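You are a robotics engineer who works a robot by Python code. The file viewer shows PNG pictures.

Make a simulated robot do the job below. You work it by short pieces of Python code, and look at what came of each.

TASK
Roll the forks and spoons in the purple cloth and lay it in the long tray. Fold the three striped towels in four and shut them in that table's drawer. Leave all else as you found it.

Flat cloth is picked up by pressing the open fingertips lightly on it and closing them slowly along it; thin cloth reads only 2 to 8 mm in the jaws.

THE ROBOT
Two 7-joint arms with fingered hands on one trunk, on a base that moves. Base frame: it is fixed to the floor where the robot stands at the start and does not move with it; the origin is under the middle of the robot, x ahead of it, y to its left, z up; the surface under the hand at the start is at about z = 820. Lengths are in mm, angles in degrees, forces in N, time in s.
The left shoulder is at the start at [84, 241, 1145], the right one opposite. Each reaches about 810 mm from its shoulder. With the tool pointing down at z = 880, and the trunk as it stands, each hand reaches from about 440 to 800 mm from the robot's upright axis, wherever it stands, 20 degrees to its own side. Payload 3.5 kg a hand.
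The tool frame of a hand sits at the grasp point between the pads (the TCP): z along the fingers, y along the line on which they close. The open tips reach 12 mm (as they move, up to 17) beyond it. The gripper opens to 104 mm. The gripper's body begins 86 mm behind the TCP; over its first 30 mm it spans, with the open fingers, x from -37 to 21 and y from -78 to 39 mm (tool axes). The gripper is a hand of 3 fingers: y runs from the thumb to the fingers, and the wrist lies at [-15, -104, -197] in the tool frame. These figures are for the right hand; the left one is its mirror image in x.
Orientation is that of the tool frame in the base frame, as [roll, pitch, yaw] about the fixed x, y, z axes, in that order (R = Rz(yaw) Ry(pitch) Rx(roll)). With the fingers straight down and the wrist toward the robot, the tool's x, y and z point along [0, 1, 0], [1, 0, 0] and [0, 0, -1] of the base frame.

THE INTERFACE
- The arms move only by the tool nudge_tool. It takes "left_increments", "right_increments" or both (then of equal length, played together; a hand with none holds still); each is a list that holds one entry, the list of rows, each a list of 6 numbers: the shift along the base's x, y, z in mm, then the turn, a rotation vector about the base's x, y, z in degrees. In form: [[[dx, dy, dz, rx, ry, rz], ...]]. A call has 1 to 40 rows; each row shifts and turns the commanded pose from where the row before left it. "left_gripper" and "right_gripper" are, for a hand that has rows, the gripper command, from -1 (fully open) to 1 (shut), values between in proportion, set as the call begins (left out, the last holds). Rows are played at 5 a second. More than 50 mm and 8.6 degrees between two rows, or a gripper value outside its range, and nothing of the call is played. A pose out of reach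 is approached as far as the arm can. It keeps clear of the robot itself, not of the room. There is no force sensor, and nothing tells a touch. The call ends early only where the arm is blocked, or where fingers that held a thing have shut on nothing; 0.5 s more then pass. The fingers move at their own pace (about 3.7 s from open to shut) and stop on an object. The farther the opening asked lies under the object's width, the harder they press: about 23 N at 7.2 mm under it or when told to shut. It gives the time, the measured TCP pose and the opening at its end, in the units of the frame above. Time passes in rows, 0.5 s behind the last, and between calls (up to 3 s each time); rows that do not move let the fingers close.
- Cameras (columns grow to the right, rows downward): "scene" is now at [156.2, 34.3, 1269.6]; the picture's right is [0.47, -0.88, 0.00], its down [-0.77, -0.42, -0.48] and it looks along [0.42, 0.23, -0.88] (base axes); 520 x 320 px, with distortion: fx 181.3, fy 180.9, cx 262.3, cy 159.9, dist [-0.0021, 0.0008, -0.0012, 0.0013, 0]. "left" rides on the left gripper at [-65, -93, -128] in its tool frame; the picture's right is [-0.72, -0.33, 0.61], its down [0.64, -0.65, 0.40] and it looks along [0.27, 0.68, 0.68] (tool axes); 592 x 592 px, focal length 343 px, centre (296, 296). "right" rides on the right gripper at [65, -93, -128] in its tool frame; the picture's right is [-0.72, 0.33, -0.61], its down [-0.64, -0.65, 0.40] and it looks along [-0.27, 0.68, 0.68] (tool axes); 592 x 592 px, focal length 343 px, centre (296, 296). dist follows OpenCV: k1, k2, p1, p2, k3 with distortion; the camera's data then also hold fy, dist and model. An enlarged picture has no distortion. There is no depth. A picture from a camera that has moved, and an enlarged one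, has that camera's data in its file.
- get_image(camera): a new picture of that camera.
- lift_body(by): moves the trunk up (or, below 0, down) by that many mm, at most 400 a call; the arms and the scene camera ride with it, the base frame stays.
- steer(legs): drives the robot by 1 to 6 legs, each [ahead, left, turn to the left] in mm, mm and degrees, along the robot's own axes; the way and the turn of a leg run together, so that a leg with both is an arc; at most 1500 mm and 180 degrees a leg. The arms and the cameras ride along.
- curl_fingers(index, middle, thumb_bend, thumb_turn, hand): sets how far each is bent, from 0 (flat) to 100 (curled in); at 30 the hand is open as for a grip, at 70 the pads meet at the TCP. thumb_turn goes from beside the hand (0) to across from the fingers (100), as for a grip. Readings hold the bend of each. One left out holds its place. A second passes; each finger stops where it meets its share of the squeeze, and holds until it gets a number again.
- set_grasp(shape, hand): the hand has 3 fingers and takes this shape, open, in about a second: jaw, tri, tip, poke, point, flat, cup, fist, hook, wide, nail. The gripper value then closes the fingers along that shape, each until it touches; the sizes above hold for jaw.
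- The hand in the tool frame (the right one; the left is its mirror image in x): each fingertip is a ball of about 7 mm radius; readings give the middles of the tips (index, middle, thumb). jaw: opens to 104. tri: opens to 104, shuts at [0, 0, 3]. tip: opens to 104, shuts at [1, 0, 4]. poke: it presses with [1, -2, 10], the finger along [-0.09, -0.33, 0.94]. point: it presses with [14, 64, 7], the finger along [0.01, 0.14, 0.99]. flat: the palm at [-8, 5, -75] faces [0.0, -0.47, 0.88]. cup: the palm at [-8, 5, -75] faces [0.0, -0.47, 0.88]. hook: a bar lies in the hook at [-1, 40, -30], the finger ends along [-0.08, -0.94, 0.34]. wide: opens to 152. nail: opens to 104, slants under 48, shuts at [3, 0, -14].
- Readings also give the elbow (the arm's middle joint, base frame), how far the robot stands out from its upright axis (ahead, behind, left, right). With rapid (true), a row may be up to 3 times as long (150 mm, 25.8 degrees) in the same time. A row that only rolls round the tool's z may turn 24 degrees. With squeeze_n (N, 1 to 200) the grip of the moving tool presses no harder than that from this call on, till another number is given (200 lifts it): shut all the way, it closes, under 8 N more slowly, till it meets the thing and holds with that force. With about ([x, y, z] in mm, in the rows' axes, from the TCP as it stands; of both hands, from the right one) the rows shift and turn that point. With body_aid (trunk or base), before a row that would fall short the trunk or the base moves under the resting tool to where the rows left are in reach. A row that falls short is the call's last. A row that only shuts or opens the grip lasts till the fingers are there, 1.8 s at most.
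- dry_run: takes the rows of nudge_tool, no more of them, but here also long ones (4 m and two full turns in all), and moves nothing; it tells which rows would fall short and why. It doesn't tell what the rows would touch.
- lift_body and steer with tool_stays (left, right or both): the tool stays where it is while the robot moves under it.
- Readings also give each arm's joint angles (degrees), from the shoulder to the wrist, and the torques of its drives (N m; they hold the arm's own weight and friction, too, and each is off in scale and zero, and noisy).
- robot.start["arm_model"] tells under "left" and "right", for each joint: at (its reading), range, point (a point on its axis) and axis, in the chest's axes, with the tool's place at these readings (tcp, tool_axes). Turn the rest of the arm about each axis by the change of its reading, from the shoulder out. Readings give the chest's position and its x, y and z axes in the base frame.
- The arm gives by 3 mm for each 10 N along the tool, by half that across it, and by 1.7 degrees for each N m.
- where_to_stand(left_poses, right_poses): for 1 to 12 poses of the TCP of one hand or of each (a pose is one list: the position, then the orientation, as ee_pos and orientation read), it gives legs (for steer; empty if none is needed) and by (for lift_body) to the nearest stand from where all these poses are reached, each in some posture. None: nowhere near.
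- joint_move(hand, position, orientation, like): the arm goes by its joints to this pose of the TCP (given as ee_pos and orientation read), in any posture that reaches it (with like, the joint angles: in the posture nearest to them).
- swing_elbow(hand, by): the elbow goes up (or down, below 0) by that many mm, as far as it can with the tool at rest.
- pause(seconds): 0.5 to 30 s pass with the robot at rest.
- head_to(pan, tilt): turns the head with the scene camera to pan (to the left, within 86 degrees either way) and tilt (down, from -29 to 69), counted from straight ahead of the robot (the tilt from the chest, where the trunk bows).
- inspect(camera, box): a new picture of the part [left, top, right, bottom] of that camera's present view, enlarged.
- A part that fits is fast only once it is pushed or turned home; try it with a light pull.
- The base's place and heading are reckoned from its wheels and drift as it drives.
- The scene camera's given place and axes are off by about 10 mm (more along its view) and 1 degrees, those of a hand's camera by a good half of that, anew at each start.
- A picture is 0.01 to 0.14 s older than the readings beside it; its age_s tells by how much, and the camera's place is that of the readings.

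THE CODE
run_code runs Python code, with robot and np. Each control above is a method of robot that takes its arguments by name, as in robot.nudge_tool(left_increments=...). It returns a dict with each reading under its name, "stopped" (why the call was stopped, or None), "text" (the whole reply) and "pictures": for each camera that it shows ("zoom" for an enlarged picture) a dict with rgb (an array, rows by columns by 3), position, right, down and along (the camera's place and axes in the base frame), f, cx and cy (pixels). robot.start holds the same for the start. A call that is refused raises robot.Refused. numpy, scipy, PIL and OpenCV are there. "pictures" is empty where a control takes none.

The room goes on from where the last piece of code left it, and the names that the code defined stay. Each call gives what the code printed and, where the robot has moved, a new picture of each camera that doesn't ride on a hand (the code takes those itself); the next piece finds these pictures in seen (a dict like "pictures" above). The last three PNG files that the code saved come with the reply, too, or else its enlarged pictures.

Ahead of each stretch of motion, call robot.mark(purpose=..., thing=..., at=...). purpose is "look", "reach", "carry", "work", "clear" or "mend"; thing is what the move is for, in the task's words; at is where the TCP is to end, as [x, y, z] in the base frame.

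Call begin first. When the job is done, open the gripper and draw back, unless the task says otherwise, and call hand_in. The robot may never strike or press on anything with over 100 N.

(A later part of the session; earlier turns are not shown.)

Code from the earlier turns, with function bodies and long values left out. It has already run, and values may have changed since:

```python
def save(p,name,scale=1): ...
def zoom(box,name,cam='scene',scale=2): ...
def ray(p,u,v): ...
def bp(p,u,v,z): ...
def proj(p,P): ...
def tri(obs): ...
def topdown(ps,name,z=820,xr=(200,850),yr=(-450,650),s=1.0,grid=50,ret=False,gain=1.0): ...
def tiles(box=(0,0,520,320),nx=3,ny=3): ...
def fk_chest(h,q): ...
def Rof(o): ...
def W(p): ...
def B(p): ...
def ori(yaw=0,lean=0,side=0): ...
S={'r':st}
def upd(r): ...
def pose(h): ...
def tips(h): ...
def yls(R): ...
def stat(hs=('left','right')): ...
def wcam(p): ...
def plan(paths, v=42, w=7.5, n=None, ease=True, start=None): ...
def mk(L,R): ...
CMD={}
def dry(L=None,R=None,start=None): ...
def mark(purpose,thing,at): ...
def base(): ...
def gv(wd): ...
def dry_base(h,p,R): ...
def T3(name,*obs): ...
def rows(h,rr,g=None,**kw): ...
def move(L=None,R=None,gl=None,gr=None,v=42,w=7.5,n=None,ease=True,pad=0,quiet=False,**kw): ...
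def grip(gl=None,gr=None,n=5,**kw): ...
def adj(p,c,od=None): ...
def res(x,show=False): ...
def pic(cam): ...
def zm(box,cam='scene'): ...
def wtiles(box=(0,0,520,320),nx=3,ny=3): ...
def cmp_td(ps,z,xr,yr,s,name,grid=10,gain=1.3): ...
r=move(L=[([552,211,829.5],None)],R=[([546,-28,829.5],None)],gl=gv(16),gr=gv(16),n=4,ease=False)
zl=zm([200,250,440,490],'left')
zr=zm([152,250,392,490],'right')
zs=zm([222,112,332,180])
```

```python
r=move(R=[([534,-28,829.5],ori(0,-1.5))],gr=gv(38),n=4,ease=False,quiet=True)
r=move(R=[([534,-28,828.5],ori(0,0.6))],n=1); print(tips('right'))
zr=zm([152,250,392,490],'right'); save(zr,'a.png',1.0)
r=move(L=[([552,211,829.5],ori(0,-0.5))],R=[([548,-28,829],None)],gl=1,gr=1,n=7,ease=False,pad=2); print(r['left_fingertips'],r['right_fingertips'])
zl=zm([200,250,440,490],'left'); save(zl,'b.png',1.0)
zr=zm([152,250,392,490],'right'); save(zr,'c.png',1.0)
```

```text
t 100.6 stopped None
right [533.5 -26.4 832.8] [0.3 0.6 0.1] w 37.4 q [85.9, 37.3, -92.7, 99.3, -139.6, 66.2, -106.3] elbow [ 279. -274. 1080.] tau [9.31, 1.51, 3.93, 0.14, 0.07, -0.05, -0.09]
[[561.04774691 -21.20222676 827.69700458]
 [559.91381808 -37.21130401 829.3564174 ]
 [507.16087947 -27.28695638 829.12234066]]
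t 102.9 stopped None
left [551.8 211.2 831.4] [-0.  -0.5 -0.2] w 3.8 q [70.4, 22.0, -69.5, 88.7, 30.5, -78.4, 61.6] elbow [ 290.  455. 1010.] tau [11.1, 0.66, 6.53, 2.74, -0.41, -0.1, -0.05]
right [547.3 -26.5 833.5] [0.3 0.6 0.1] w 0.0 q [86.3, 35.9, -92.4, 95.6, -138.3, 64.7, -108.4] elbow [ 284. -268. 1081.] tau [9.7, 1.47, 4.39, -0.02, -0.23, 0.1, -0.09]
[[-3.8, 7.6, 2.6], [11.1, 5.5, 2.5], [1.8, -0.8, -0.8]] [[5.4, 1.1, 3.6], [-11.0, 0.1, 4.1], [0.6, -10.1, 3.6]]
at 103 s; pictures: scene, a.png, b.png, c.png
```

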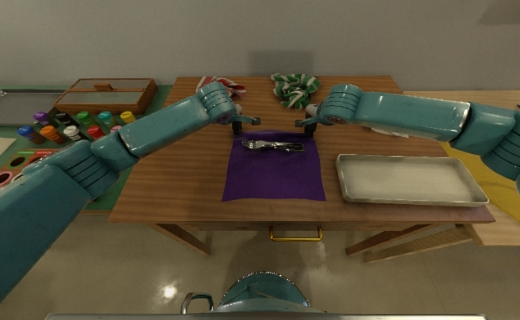

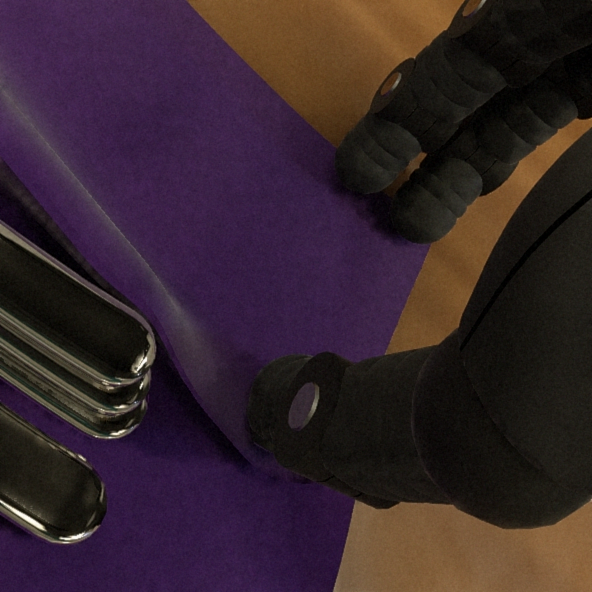

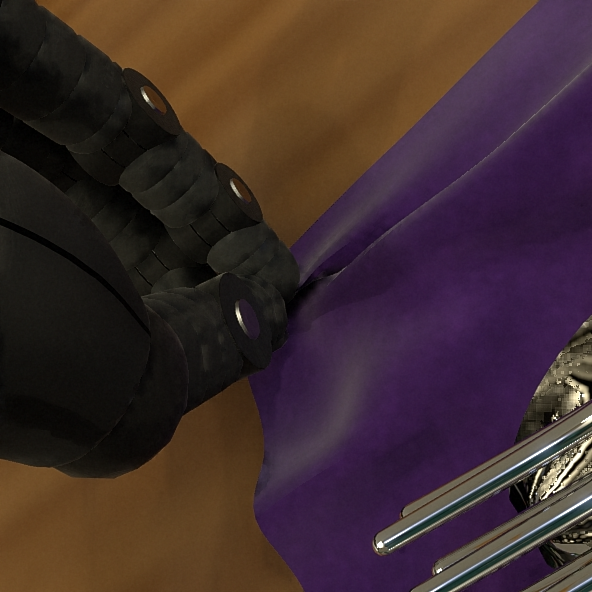

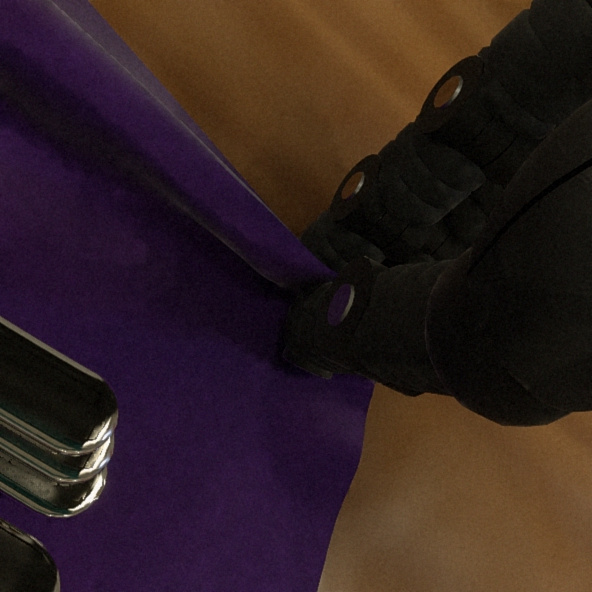

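```python
mark('work','purple cloth',[455,211,865])
r=move(L=[([549,211,842],None),([540,211,858],ori(0,4))],R=[([545,-28,842],None),([536,-28,858],ori(0,4))],v=10); print(r['left_fingertips'],r['right_fingertips'])
zs=zm([222,105,332,173]); save(zs,'a.png',2)
save(pic('left'),'b.png',1.5); save(pic('right'),'c.png',1.5)
```

```text
time: 104.3
left_ee_pos: [480.2, 325.7, 858.6]
left_orientation: [176.2, 0.2, 102.7]
left_gripper_width: 0.0
left_shape: jaw
left_bend: [70.0, 71.0, 70.0, 100.0]
left_fingertips: [[-5.8, 6.0, 4.2], [11.0, 3.1, 4.1], [1.3, -2.9, 3.3]]
left_joint angles: [71.2, 24.9, -70.3, 97.4, 27.6, -81.7, 65.8]
left_joint torques: [12.09, -0.07, 8.32, 3.16, -0.63, 0.12, 0.0]
left_elbow: [176.0, 522.0, 1016.0]
ri
t 104.3 stopped stopped in row 5 (left hand): the held thing left the tool; the commanded pose is now the measured one
left [540.4 211.2 858.6] [-0.1  3.8 -0.2] w 0.0 q [71.2, 24.9, -70.3, 97.4, 27.6, -81.7, 65.8] elbow [ 287.  470. 1016.] tau [12.09, -0.07, 8.32, 3.16, -0.63, 0.12, 0.0]
right [535.6 -27.2 858.2] [ 0.2  3.8 -0. ] w 0.0 q [87.5, 38.8, -92.0, 103.2, -141.6, 68.2, -104.7] elbow [ 277. -280. 1089.] tau [13.3, 0.8, 6.94, 0.75, -0.5, -0.31, -0.04]
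[[-5.8, 6.0, 4.2], [11.0, 3.1, 4.1], [1.3, -2.9, 3.3]] [[5.4, 1.1, 3.6], [-12.2, -0.4, 3.1], [0.6, -10.1, 3.6]]
at 104 s; pictures: scene, a.png, b.png, c.png
```

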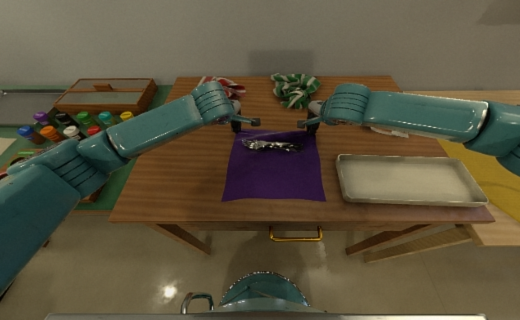

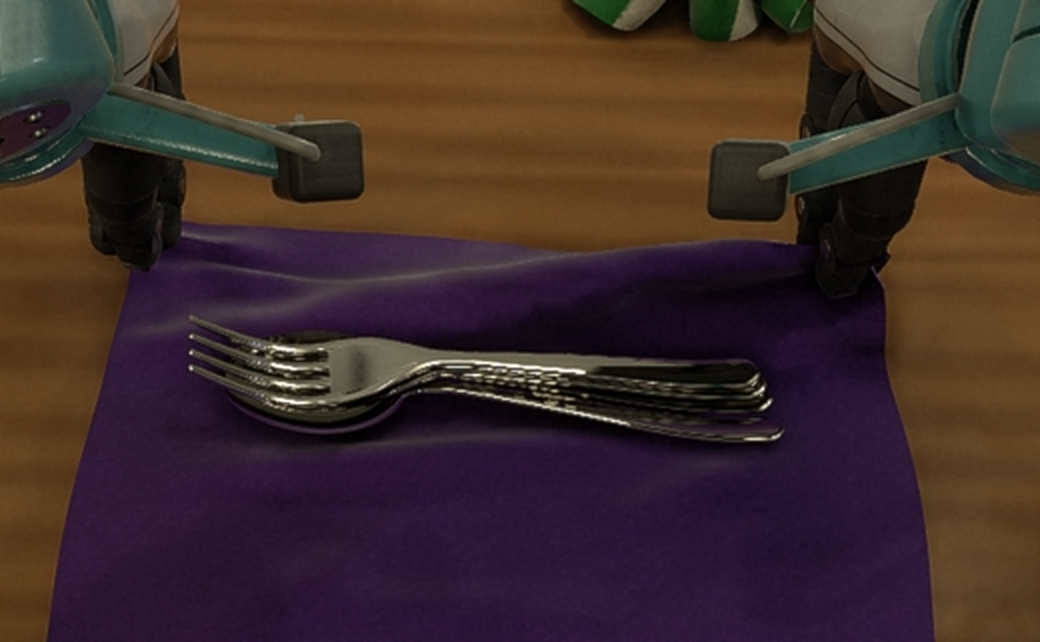

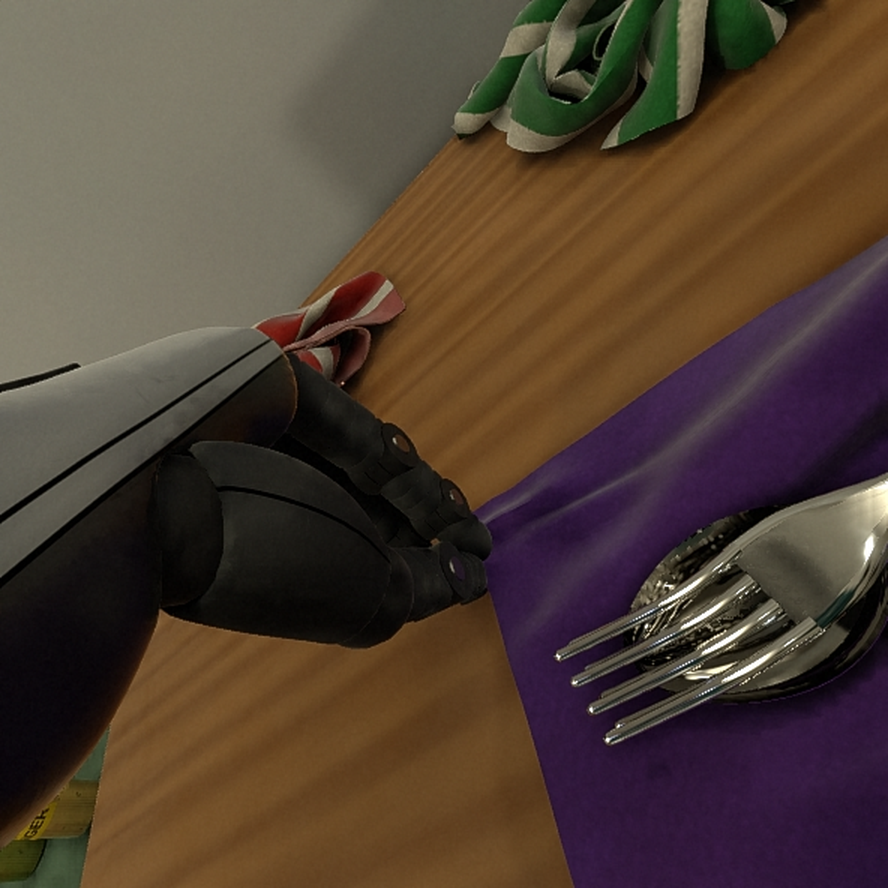

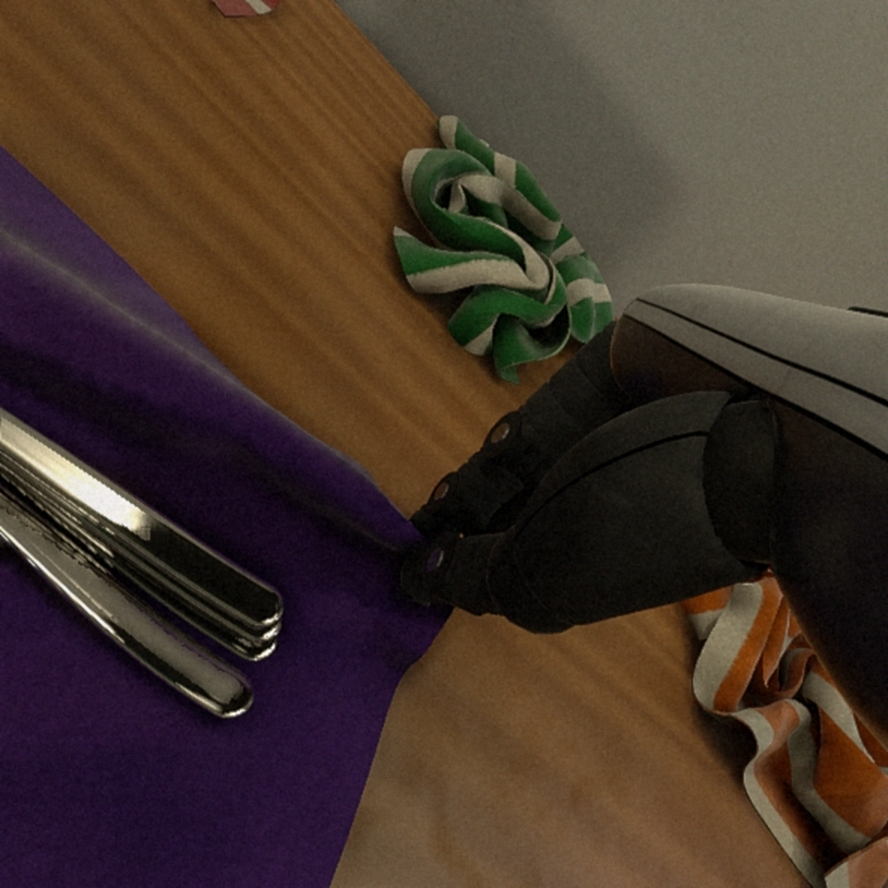

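```python
mark('mend','purple cloth',[555,207,829])
r=move(L=[([545,207,855],ori(0,0.6))],gl=gv(40),n=2,pad=5,quiet=True)
zs=zm([222,105,332,173]); save(zs,'a.png',2)
pl7=pic('left'); save(pl7,'b.png',1.5)
cmp_td([pl7,zs],823,(470,620),(100,260),3.5,'c.png')
```

```text
at 106 s; pictures: scene, a.png, b.png, c.png
```

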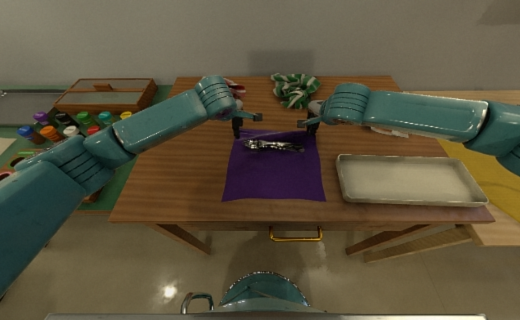

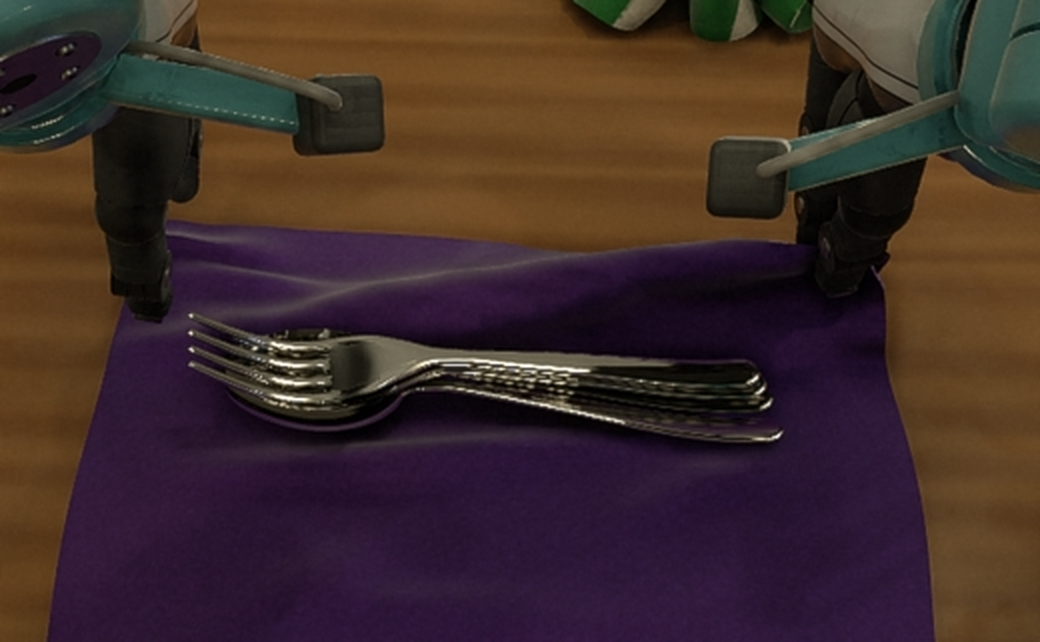

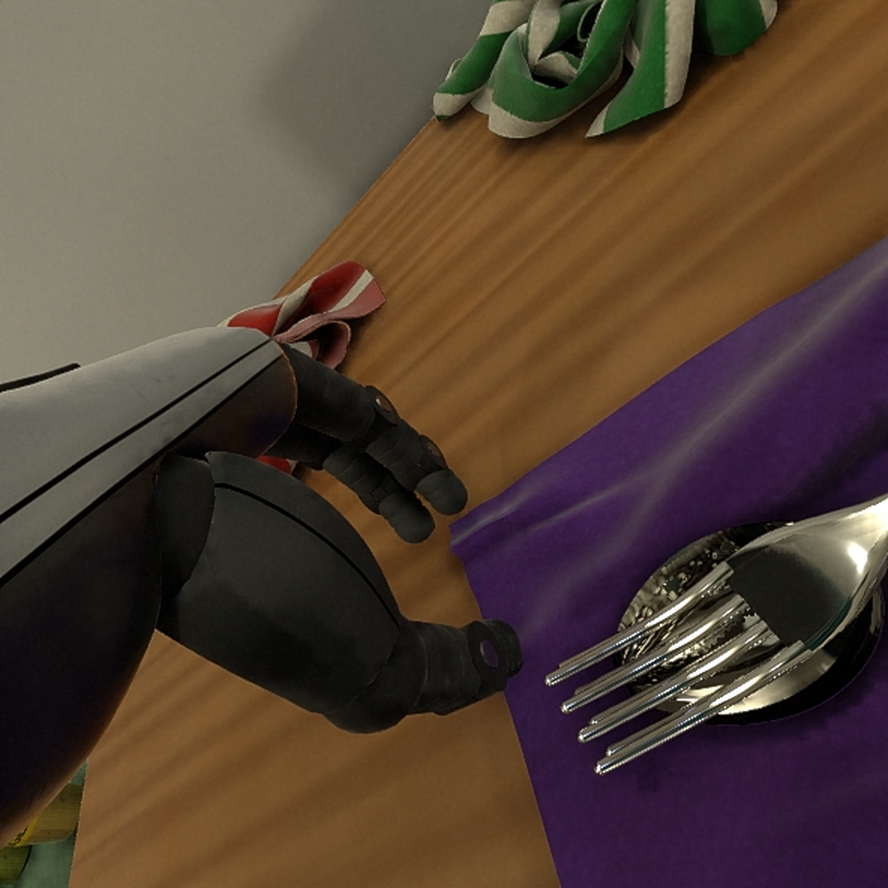

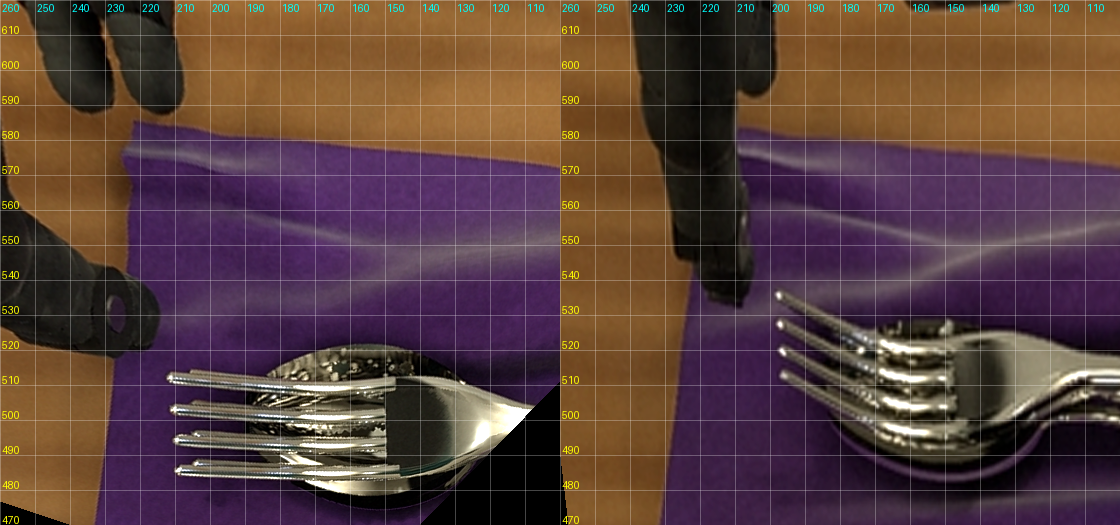

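```python
r=move(L=[([550,206,840],ori(0,0.6)),([550,206,828.5],None)],v=9); print(tips('left'))
r=move(L=[([546,206,829],None)],gl=1,n=7,ease=False,pad=2); print(r['left_fingertips'])
zl=zm([200,250,440,490],'left'); save(zl,'b.png',1.0)
mark('work','purple cloth',[455,211,865])
r=move(L=[([544,206,842],None),([537,206,858],ori(0,4))],v=10); print(r['left_fingertips'])
zs=zm([222,105,332,173]); save(zs,'a.png',2)
save(pic('left'),'c.png',1.5)
```

```text
t 107.1 stopped None
left [550.4 205.3 832.3] [-0.1  0.8 -0.2] w 40.3 q [70.2, 21.8, -70.4, 89.7, 28.9, -78.3, 63.2] elbow [ 289.  454. 1009.] tau [10.05, 0.39, 5.89, 2.41, -0.03, 0.0, -0.06]
[[577.29351069 198.91204347 828.89796502]
 [577.52490663 216.91156711 828.83792572]
 [522.11014206 207.00632794 828.29931144]]
t 111.1 stopped None
left [546.8 204.7 833.3] [ 0.   0.9 -0.3] w 0.0 q [70.0, 22.1, -70.3, 90.9, 28.6, -79.0, 63.7] elbow [ 288.  455. 1009.] tau [8.84, 0.69, 4.36, 2.46, 0.35, -0.49, -0.18]
[[-5.9, -0.8, 2.9], [10.4, -2.7, 2.7], [0.7, -11.4, 4.3]]
t 112.6 stopped None
left [536.5 206.3 858. ] [-0.   4.1  0.1] w 0.0 q [70.4, 24.1, -69.8, 98.0, 26.2, -83.0, 66.0] elbow [ 286.  465. 1012.] tau [12.31, 0.16, 8.35, 3.93, -0.85, 0.19, 0.07]
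[[-5.9, -0.8, 2.9], [10.4, -2.7, 2.7], [0.7, -11.4, 4.3]]
at 113 s; pictures: scene, b.png, a.png, c.png
```

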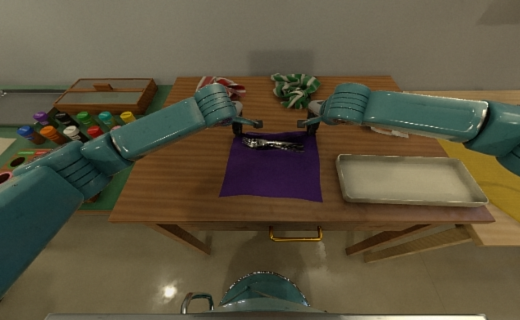

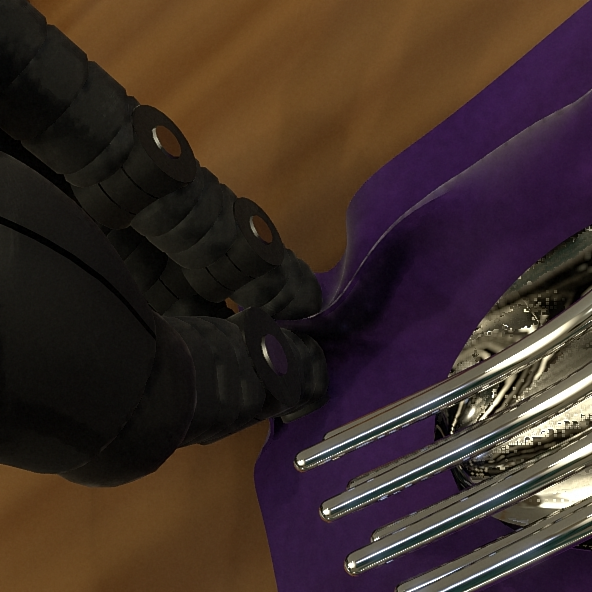

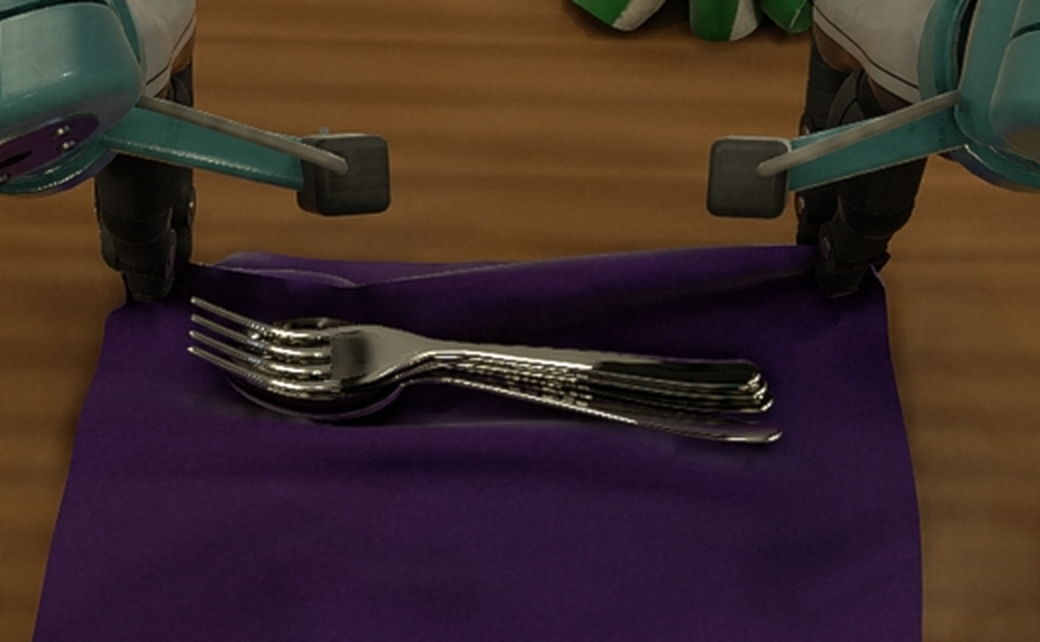

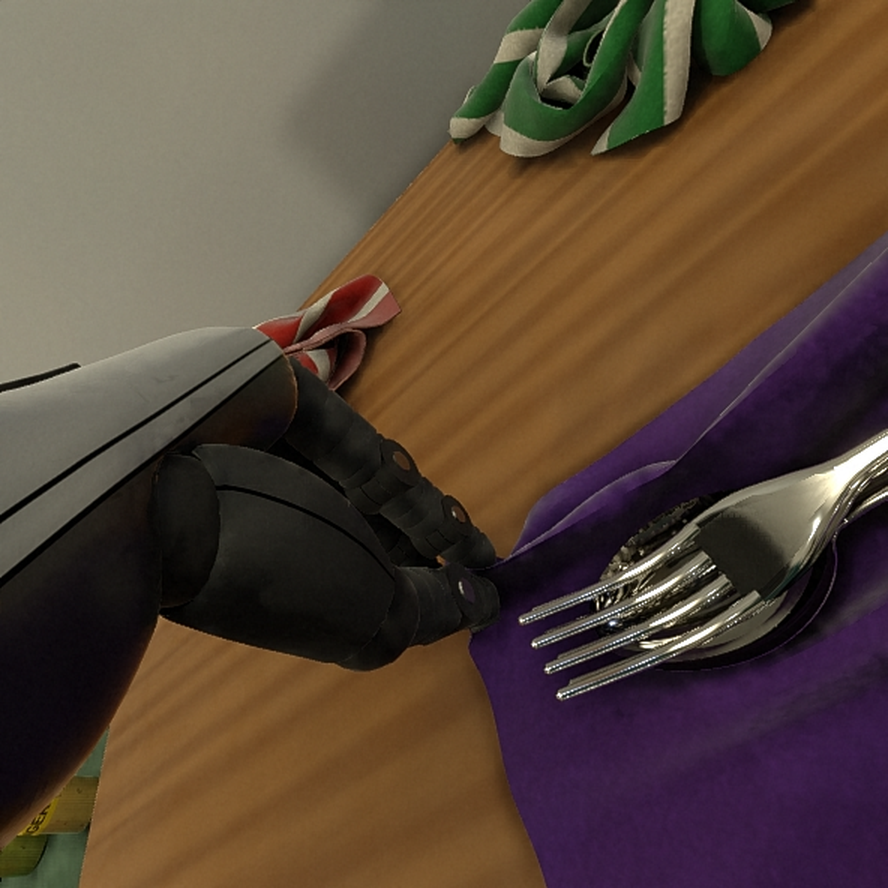

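```python
r=move(L=[([530,212,876],ori(0,8)),([503,213,888],ori(0,16))],R=[([526,-33,872],ori(0,8)),([497,-34,880],ori(0,16))],v=12); print(r['left_fingertips'],r['right_fingertips'])
zs=zm([217,105,337,180]); save(zs,'a.png',2)
save(pic('left'),'b.png',1.5); save(pic('right'),'c.png',1.5)
```

```text
t 114.4 stopped None
left [502.2 211.7 888.6] [ 0.1 15.8 -0.2] w 0.0 q [68.3, 29.8, -73.0, 115.7, 13.4, -88.4, 74.8] elbow [ 272.  493. 1007.] tau [10.9, 2.01, 8.43, 2.51, -1.16, -0.68, -0.21]
right [496.1 -32.3 880.3] [ 0.1 15.9  0.4] w 0.0 q [84.4, 46.0, -93.2, 121.5, -160.3, 75.0, -92.7] elbow [ 251. -310. 1081.] tau [11.49, 2.7, 5.98, 0.83, -0.85, 0.62, -0.15]
[[-6.3, 1.2, 3.5], [10.4, -2.7, 2.7], [0.7, -11.4, 4.3]] [[5.4, 1.1, 3.6], [-12.2, -0.4, 3.1], [0.6, -10.1, 3.6]]
at 115 s; pictures: scene, a.png, b.png, c.png
```

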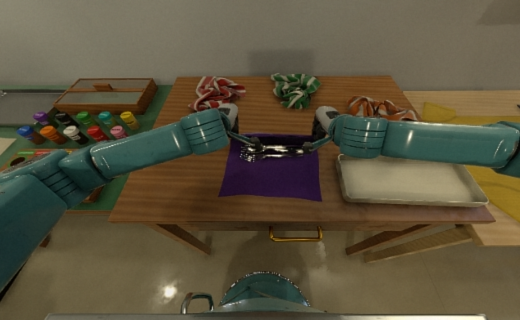

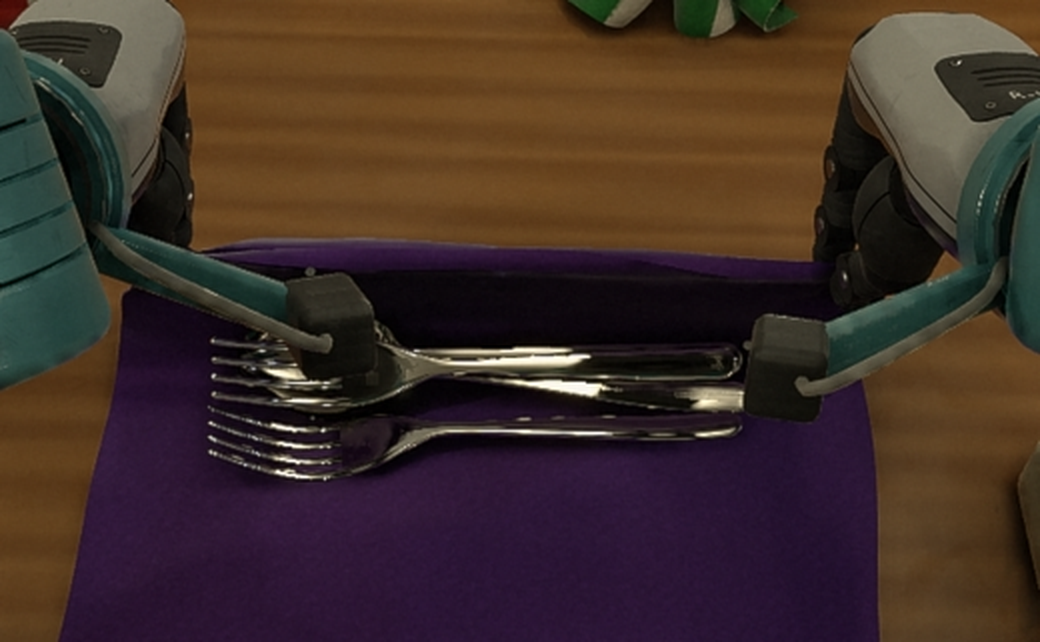

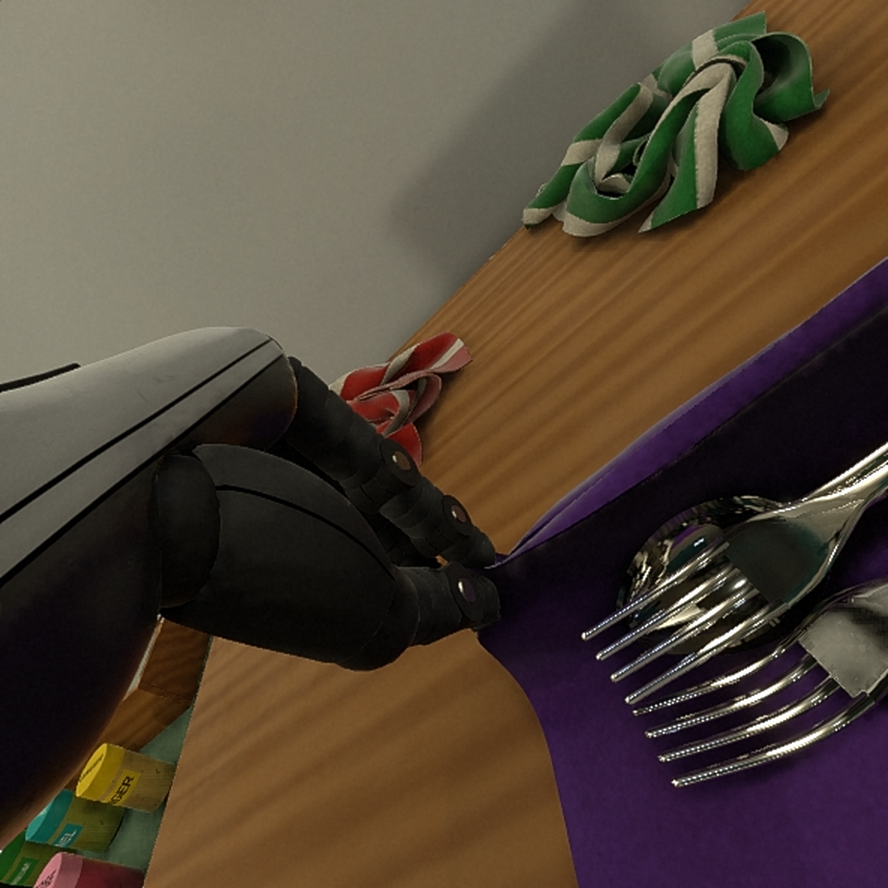

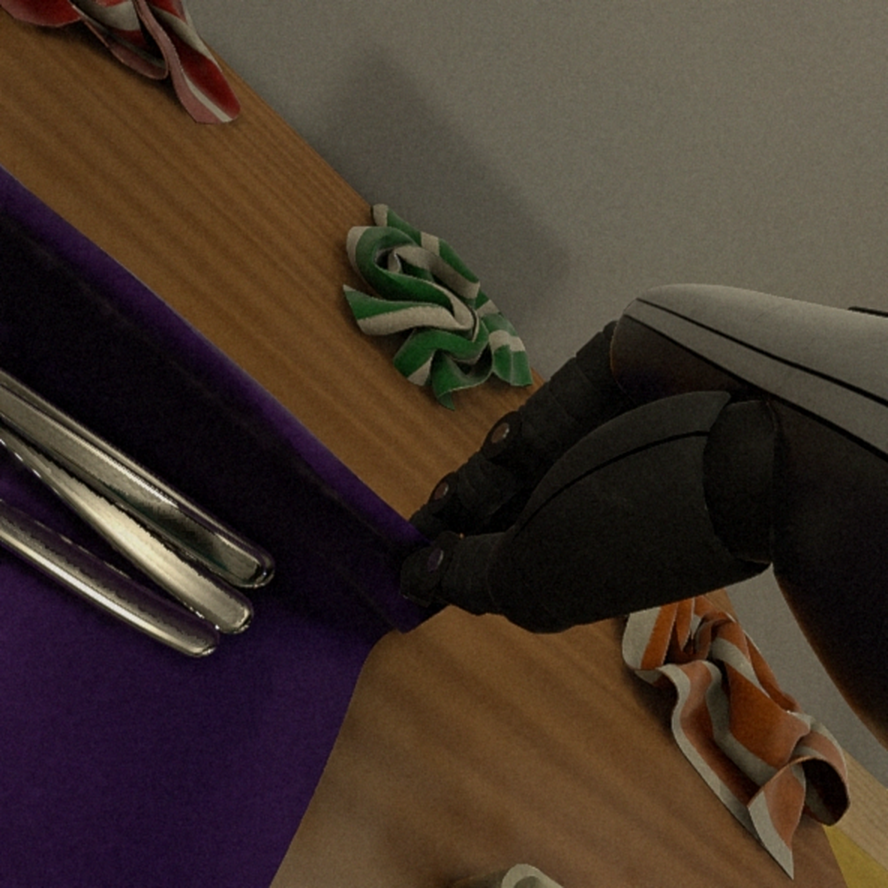

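```python
L=[([470,213,886],ori(0,18)),([445,213,870],ori(0,18)),([432,213,850],ori(0,18))]
R=[([466,-34,876],ori(0,18)),([443,-34,862],ori(0,18)),([430,-34,845],ori(0,18))]
t=dry(L=L,R=R,start=CMD)
if 'every row' in t:
    r=move(L=L,R=R,v=12); print(r['left_fingertips'],r['right_fingertips'])
    zs=zm([217,120,337,200]); save(zs,'a.png',2)
    save(pic('left'),'b.png',1.5); save(pic('right'),'c.png',1.5)
```

```text
right hand would fall short: row 2 (row 2: joint 3, 5 at its end (1 is at the shoulder); short by 20.0 mm and 0.0 degrees; another posture of the arm reaches the last pose; with body_aid the robot looks for a place from which the rows are in reach)
left fingertips at the last pose, as now bent (base frame): [[377.0, 298.0, 848.0], [370.0, 314.0, 848.0], [364.0, 302.0, 843.0]]
right fingertips at the last pose, as now bent (base frame): [[427.0, 68.0, 843.0], [431.0, 51.0, 842.0], [419.0, 60.0, 838.0]]
at 115 s; pictures: scene
```

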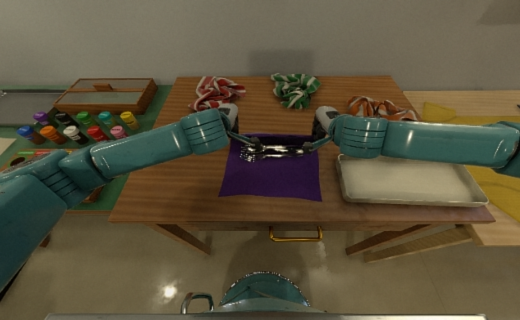

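```python
L=[([470,213,886],ori(0,14)),([445,213,870],ori(0,12)),([432,213,850],ori(0,10))]
R=[([466,-34,876],ori(0,12)),([443,-34,862],ori(0,9)),([430,-34,845],ori(0,6))]
t=dry(L=L,R=R,start=CMD)
if 'every row' in t:
    r=move(L=L,R=R,v=12); print(r['left_fingertips'],r['right_fingertips'])
    zs=zm([217,120,337,200]); save(zs,'a.png',2)
    save(pic('left'),'b.png',1.5); save(pic('right'),'c.png',1.5)
```

```text
every row is in reach
left fingertips at the last pose, as now bent (base frame): [[376.0, 298.0, 847.0], [370.0, 314.0, 848.0], [363.0, 302.0, 844.0]]
right fingertips at the last pose, as now bent (base frame): [[427.0, 68.0, 842.0], [430.0, 51.0, 841.0], [417.0, 60.0, 840.0]]
t 116.9 stopped None
left [431.4 211.5 851.7] [-0.1 10.2 -0.2] w 0.0 q [62.3, 31.5, -75.8, 125.1, 12.2, -95.2, 79.0] elbow [252. 501. 984.] tau [8.26, 3.65, 6.52, 2.97, -0.44, -0.85, -0.25]
right [429.7 -32.6 845.7] [0.1 6.1 0.2] w 0.0 q [81.5, 47.8, -94.6, 128.6, -154.9, 79.8, -91.3] elbow [ 240. -318. 1072.] tau [10.07, 4.21, 5.72, 0.51, -0.54, 0.79, -0.26]
[[-6.3, 1.2, 3.5], [10.4, -2.7, 2.7], [0.7, -11.4, 4.3]] [[5.4, 1.1, 3.6], [-12.2, -0.4, 3.1], [0.6, -10.1, 3.6]]
at 117 s; pictures: scene, a.png, b.png, c.png
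```

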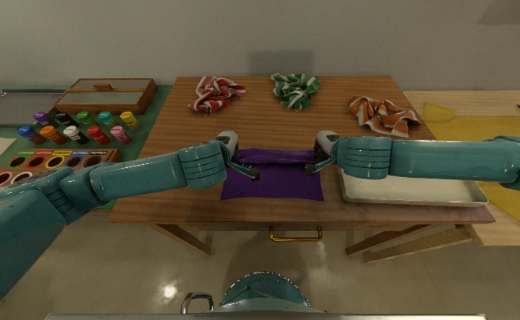

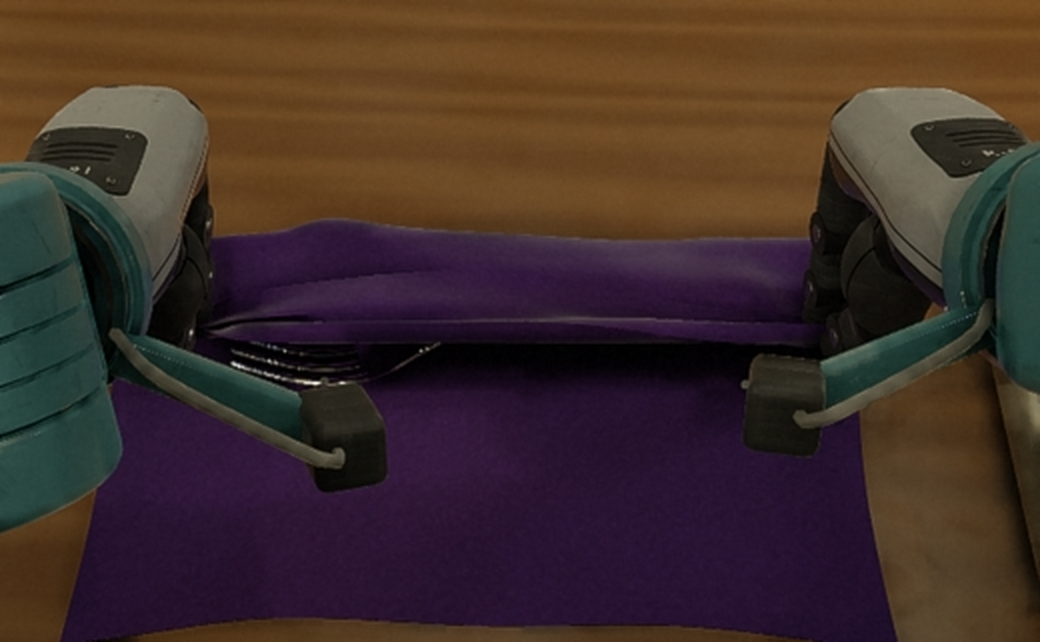

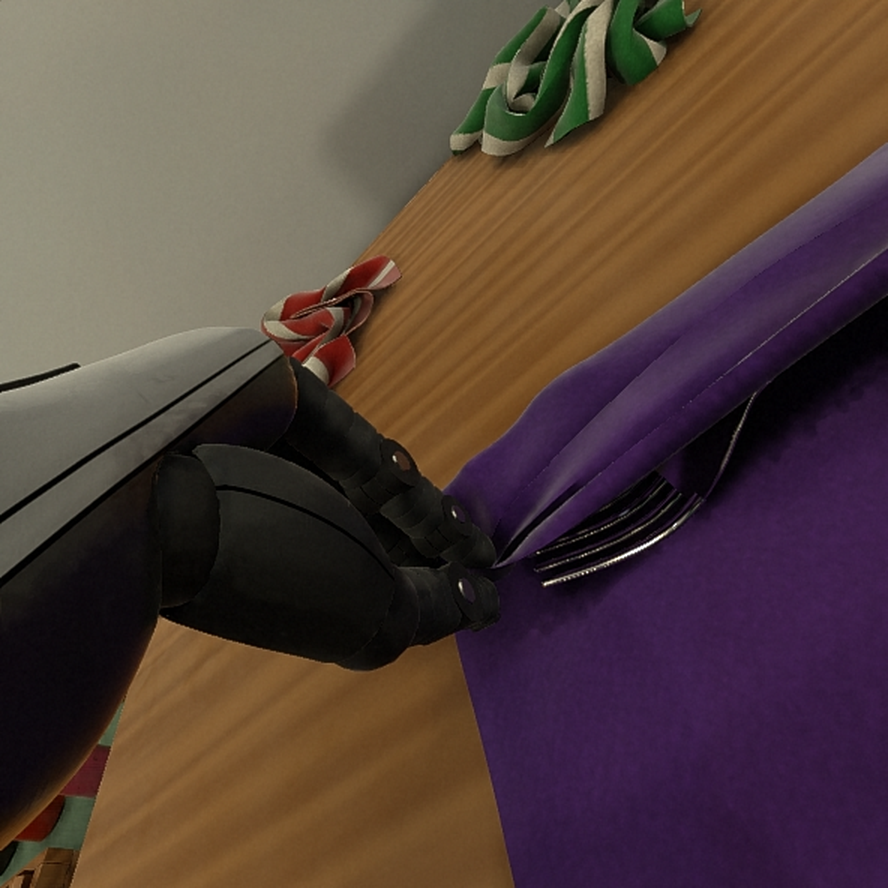

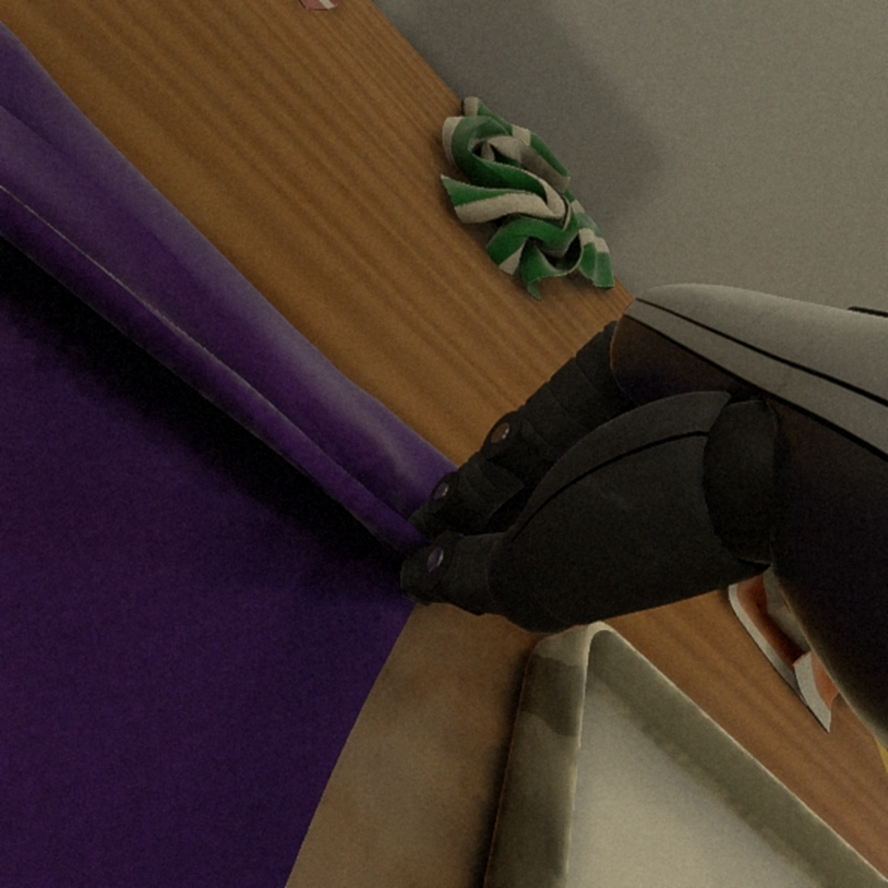

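```python
topdown([zs],'a.png',z=845,xr=(380,540),yr=(-80,260),s=3,gain=1.6,grid=20)
r=move(L=[([440,213,860],ori(0,10)),([452,213,864],ori(0,10))],R=[([440,-34,854],ori(0,6)),([452,-34,856],ori(0,6))],v=12,quiet=True)
mark('clear','purple cloth',[430,240,900])
r=grip(gl=gv(34),gr=gv(34),n=1)
r=move(L=[([447,228,872],None),([425,240,905],ori(0,4))],R=[([447,-48,868],None),([425,-58,905],ori(0,2))],v=18)
zs=zm([217,120,337,200]); save(zs,'a.png',2)
save(pic('left'),'b.png',1.5); save(pic('right'),'c.png',1.5)
```

```text
t 121.3 stopped None
left [424.3 239.9 904.8] [-0.2  4.  -0.2] w 35.1 q [68.1, 35.6, -67.2, 129.4, 29.5, -100.5, 75.0] elbow [ 260.  521. 1017.] tau [10.28, 0.46, 7.57, 2.95, -0.68, -0.03, 0.04]
right [424.3 -57.9 905.6] [0.1 1.9 0.3] w 35.1 q [89.5, 53.9, -88.7, 132.0, -138.0, 81.2, -98.5] elbow [ 227. -340. 1110.] tau [10.0, 1.52, 6.36, 1.17, -0.49, -0.24, -0.02]
at 121 s; pictures: scene, a.png, b.png, c.png
```

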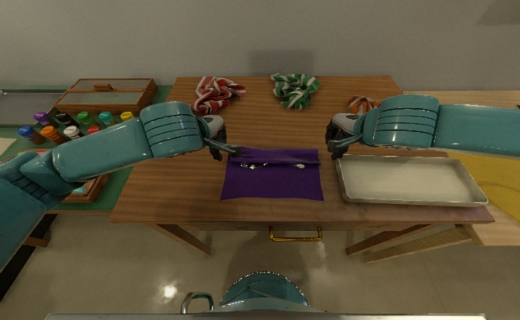

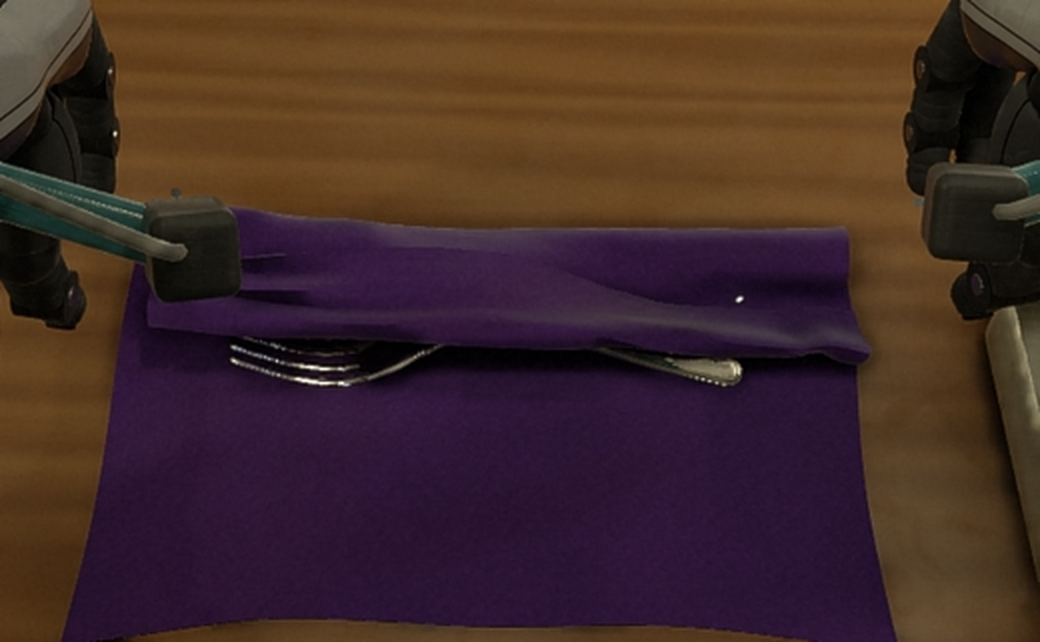

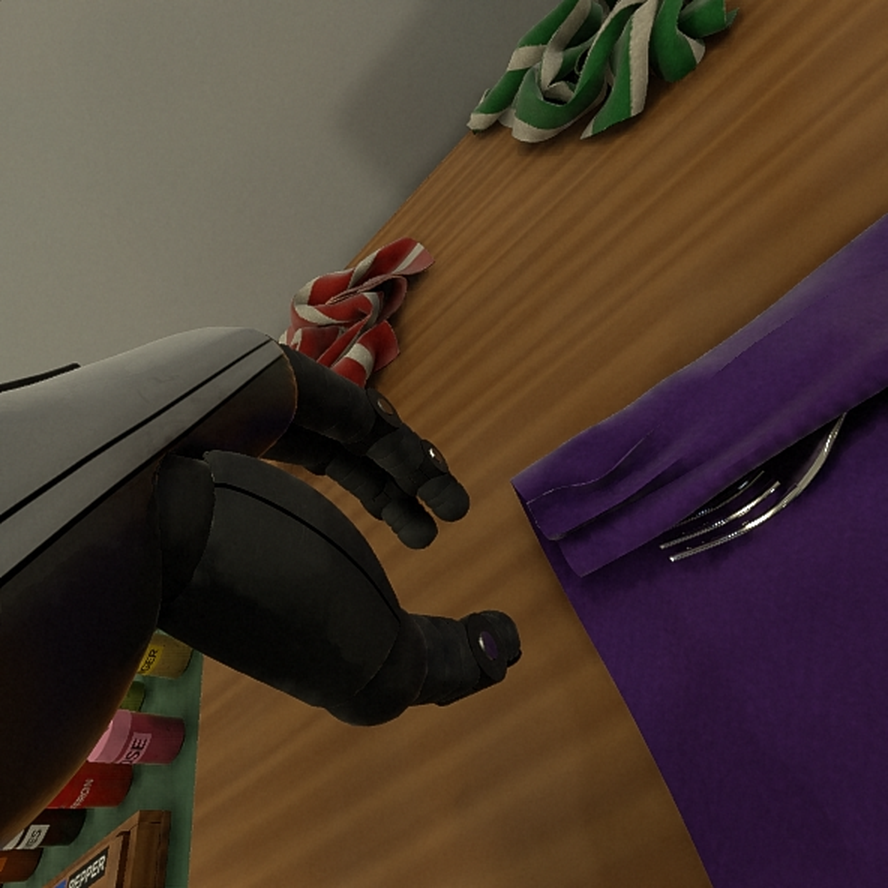

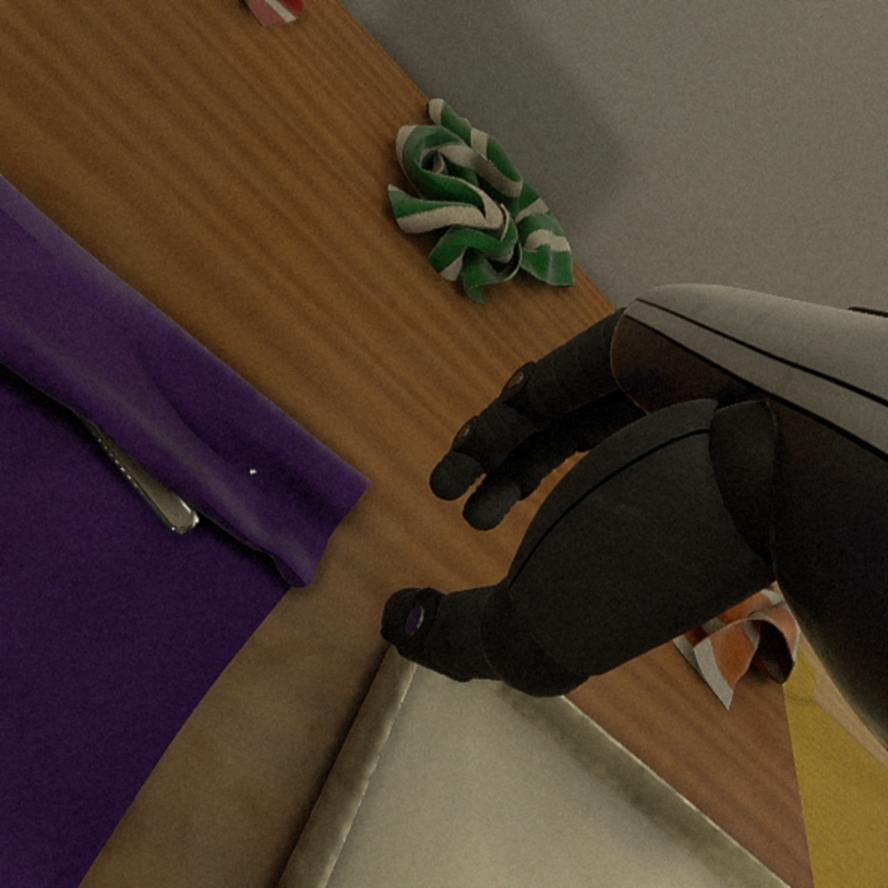

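```python
zl=zm([320,260,500,440],'left'); save(zl,'a.png',1.3)
zr=zm([90,260,270,440],'right'); save(zr,'b.png',1.3)
zs=zm([215,135,335,210]); topdown([zs],'c.png',z=830,xr=(290,540),yr=(-80,260),s=3,gain=1.8,grid=20)
pl7=pic('left'); pr7=pic('right')
```

```text
at 121 s; pictures: a.png, b.png, c.png
```

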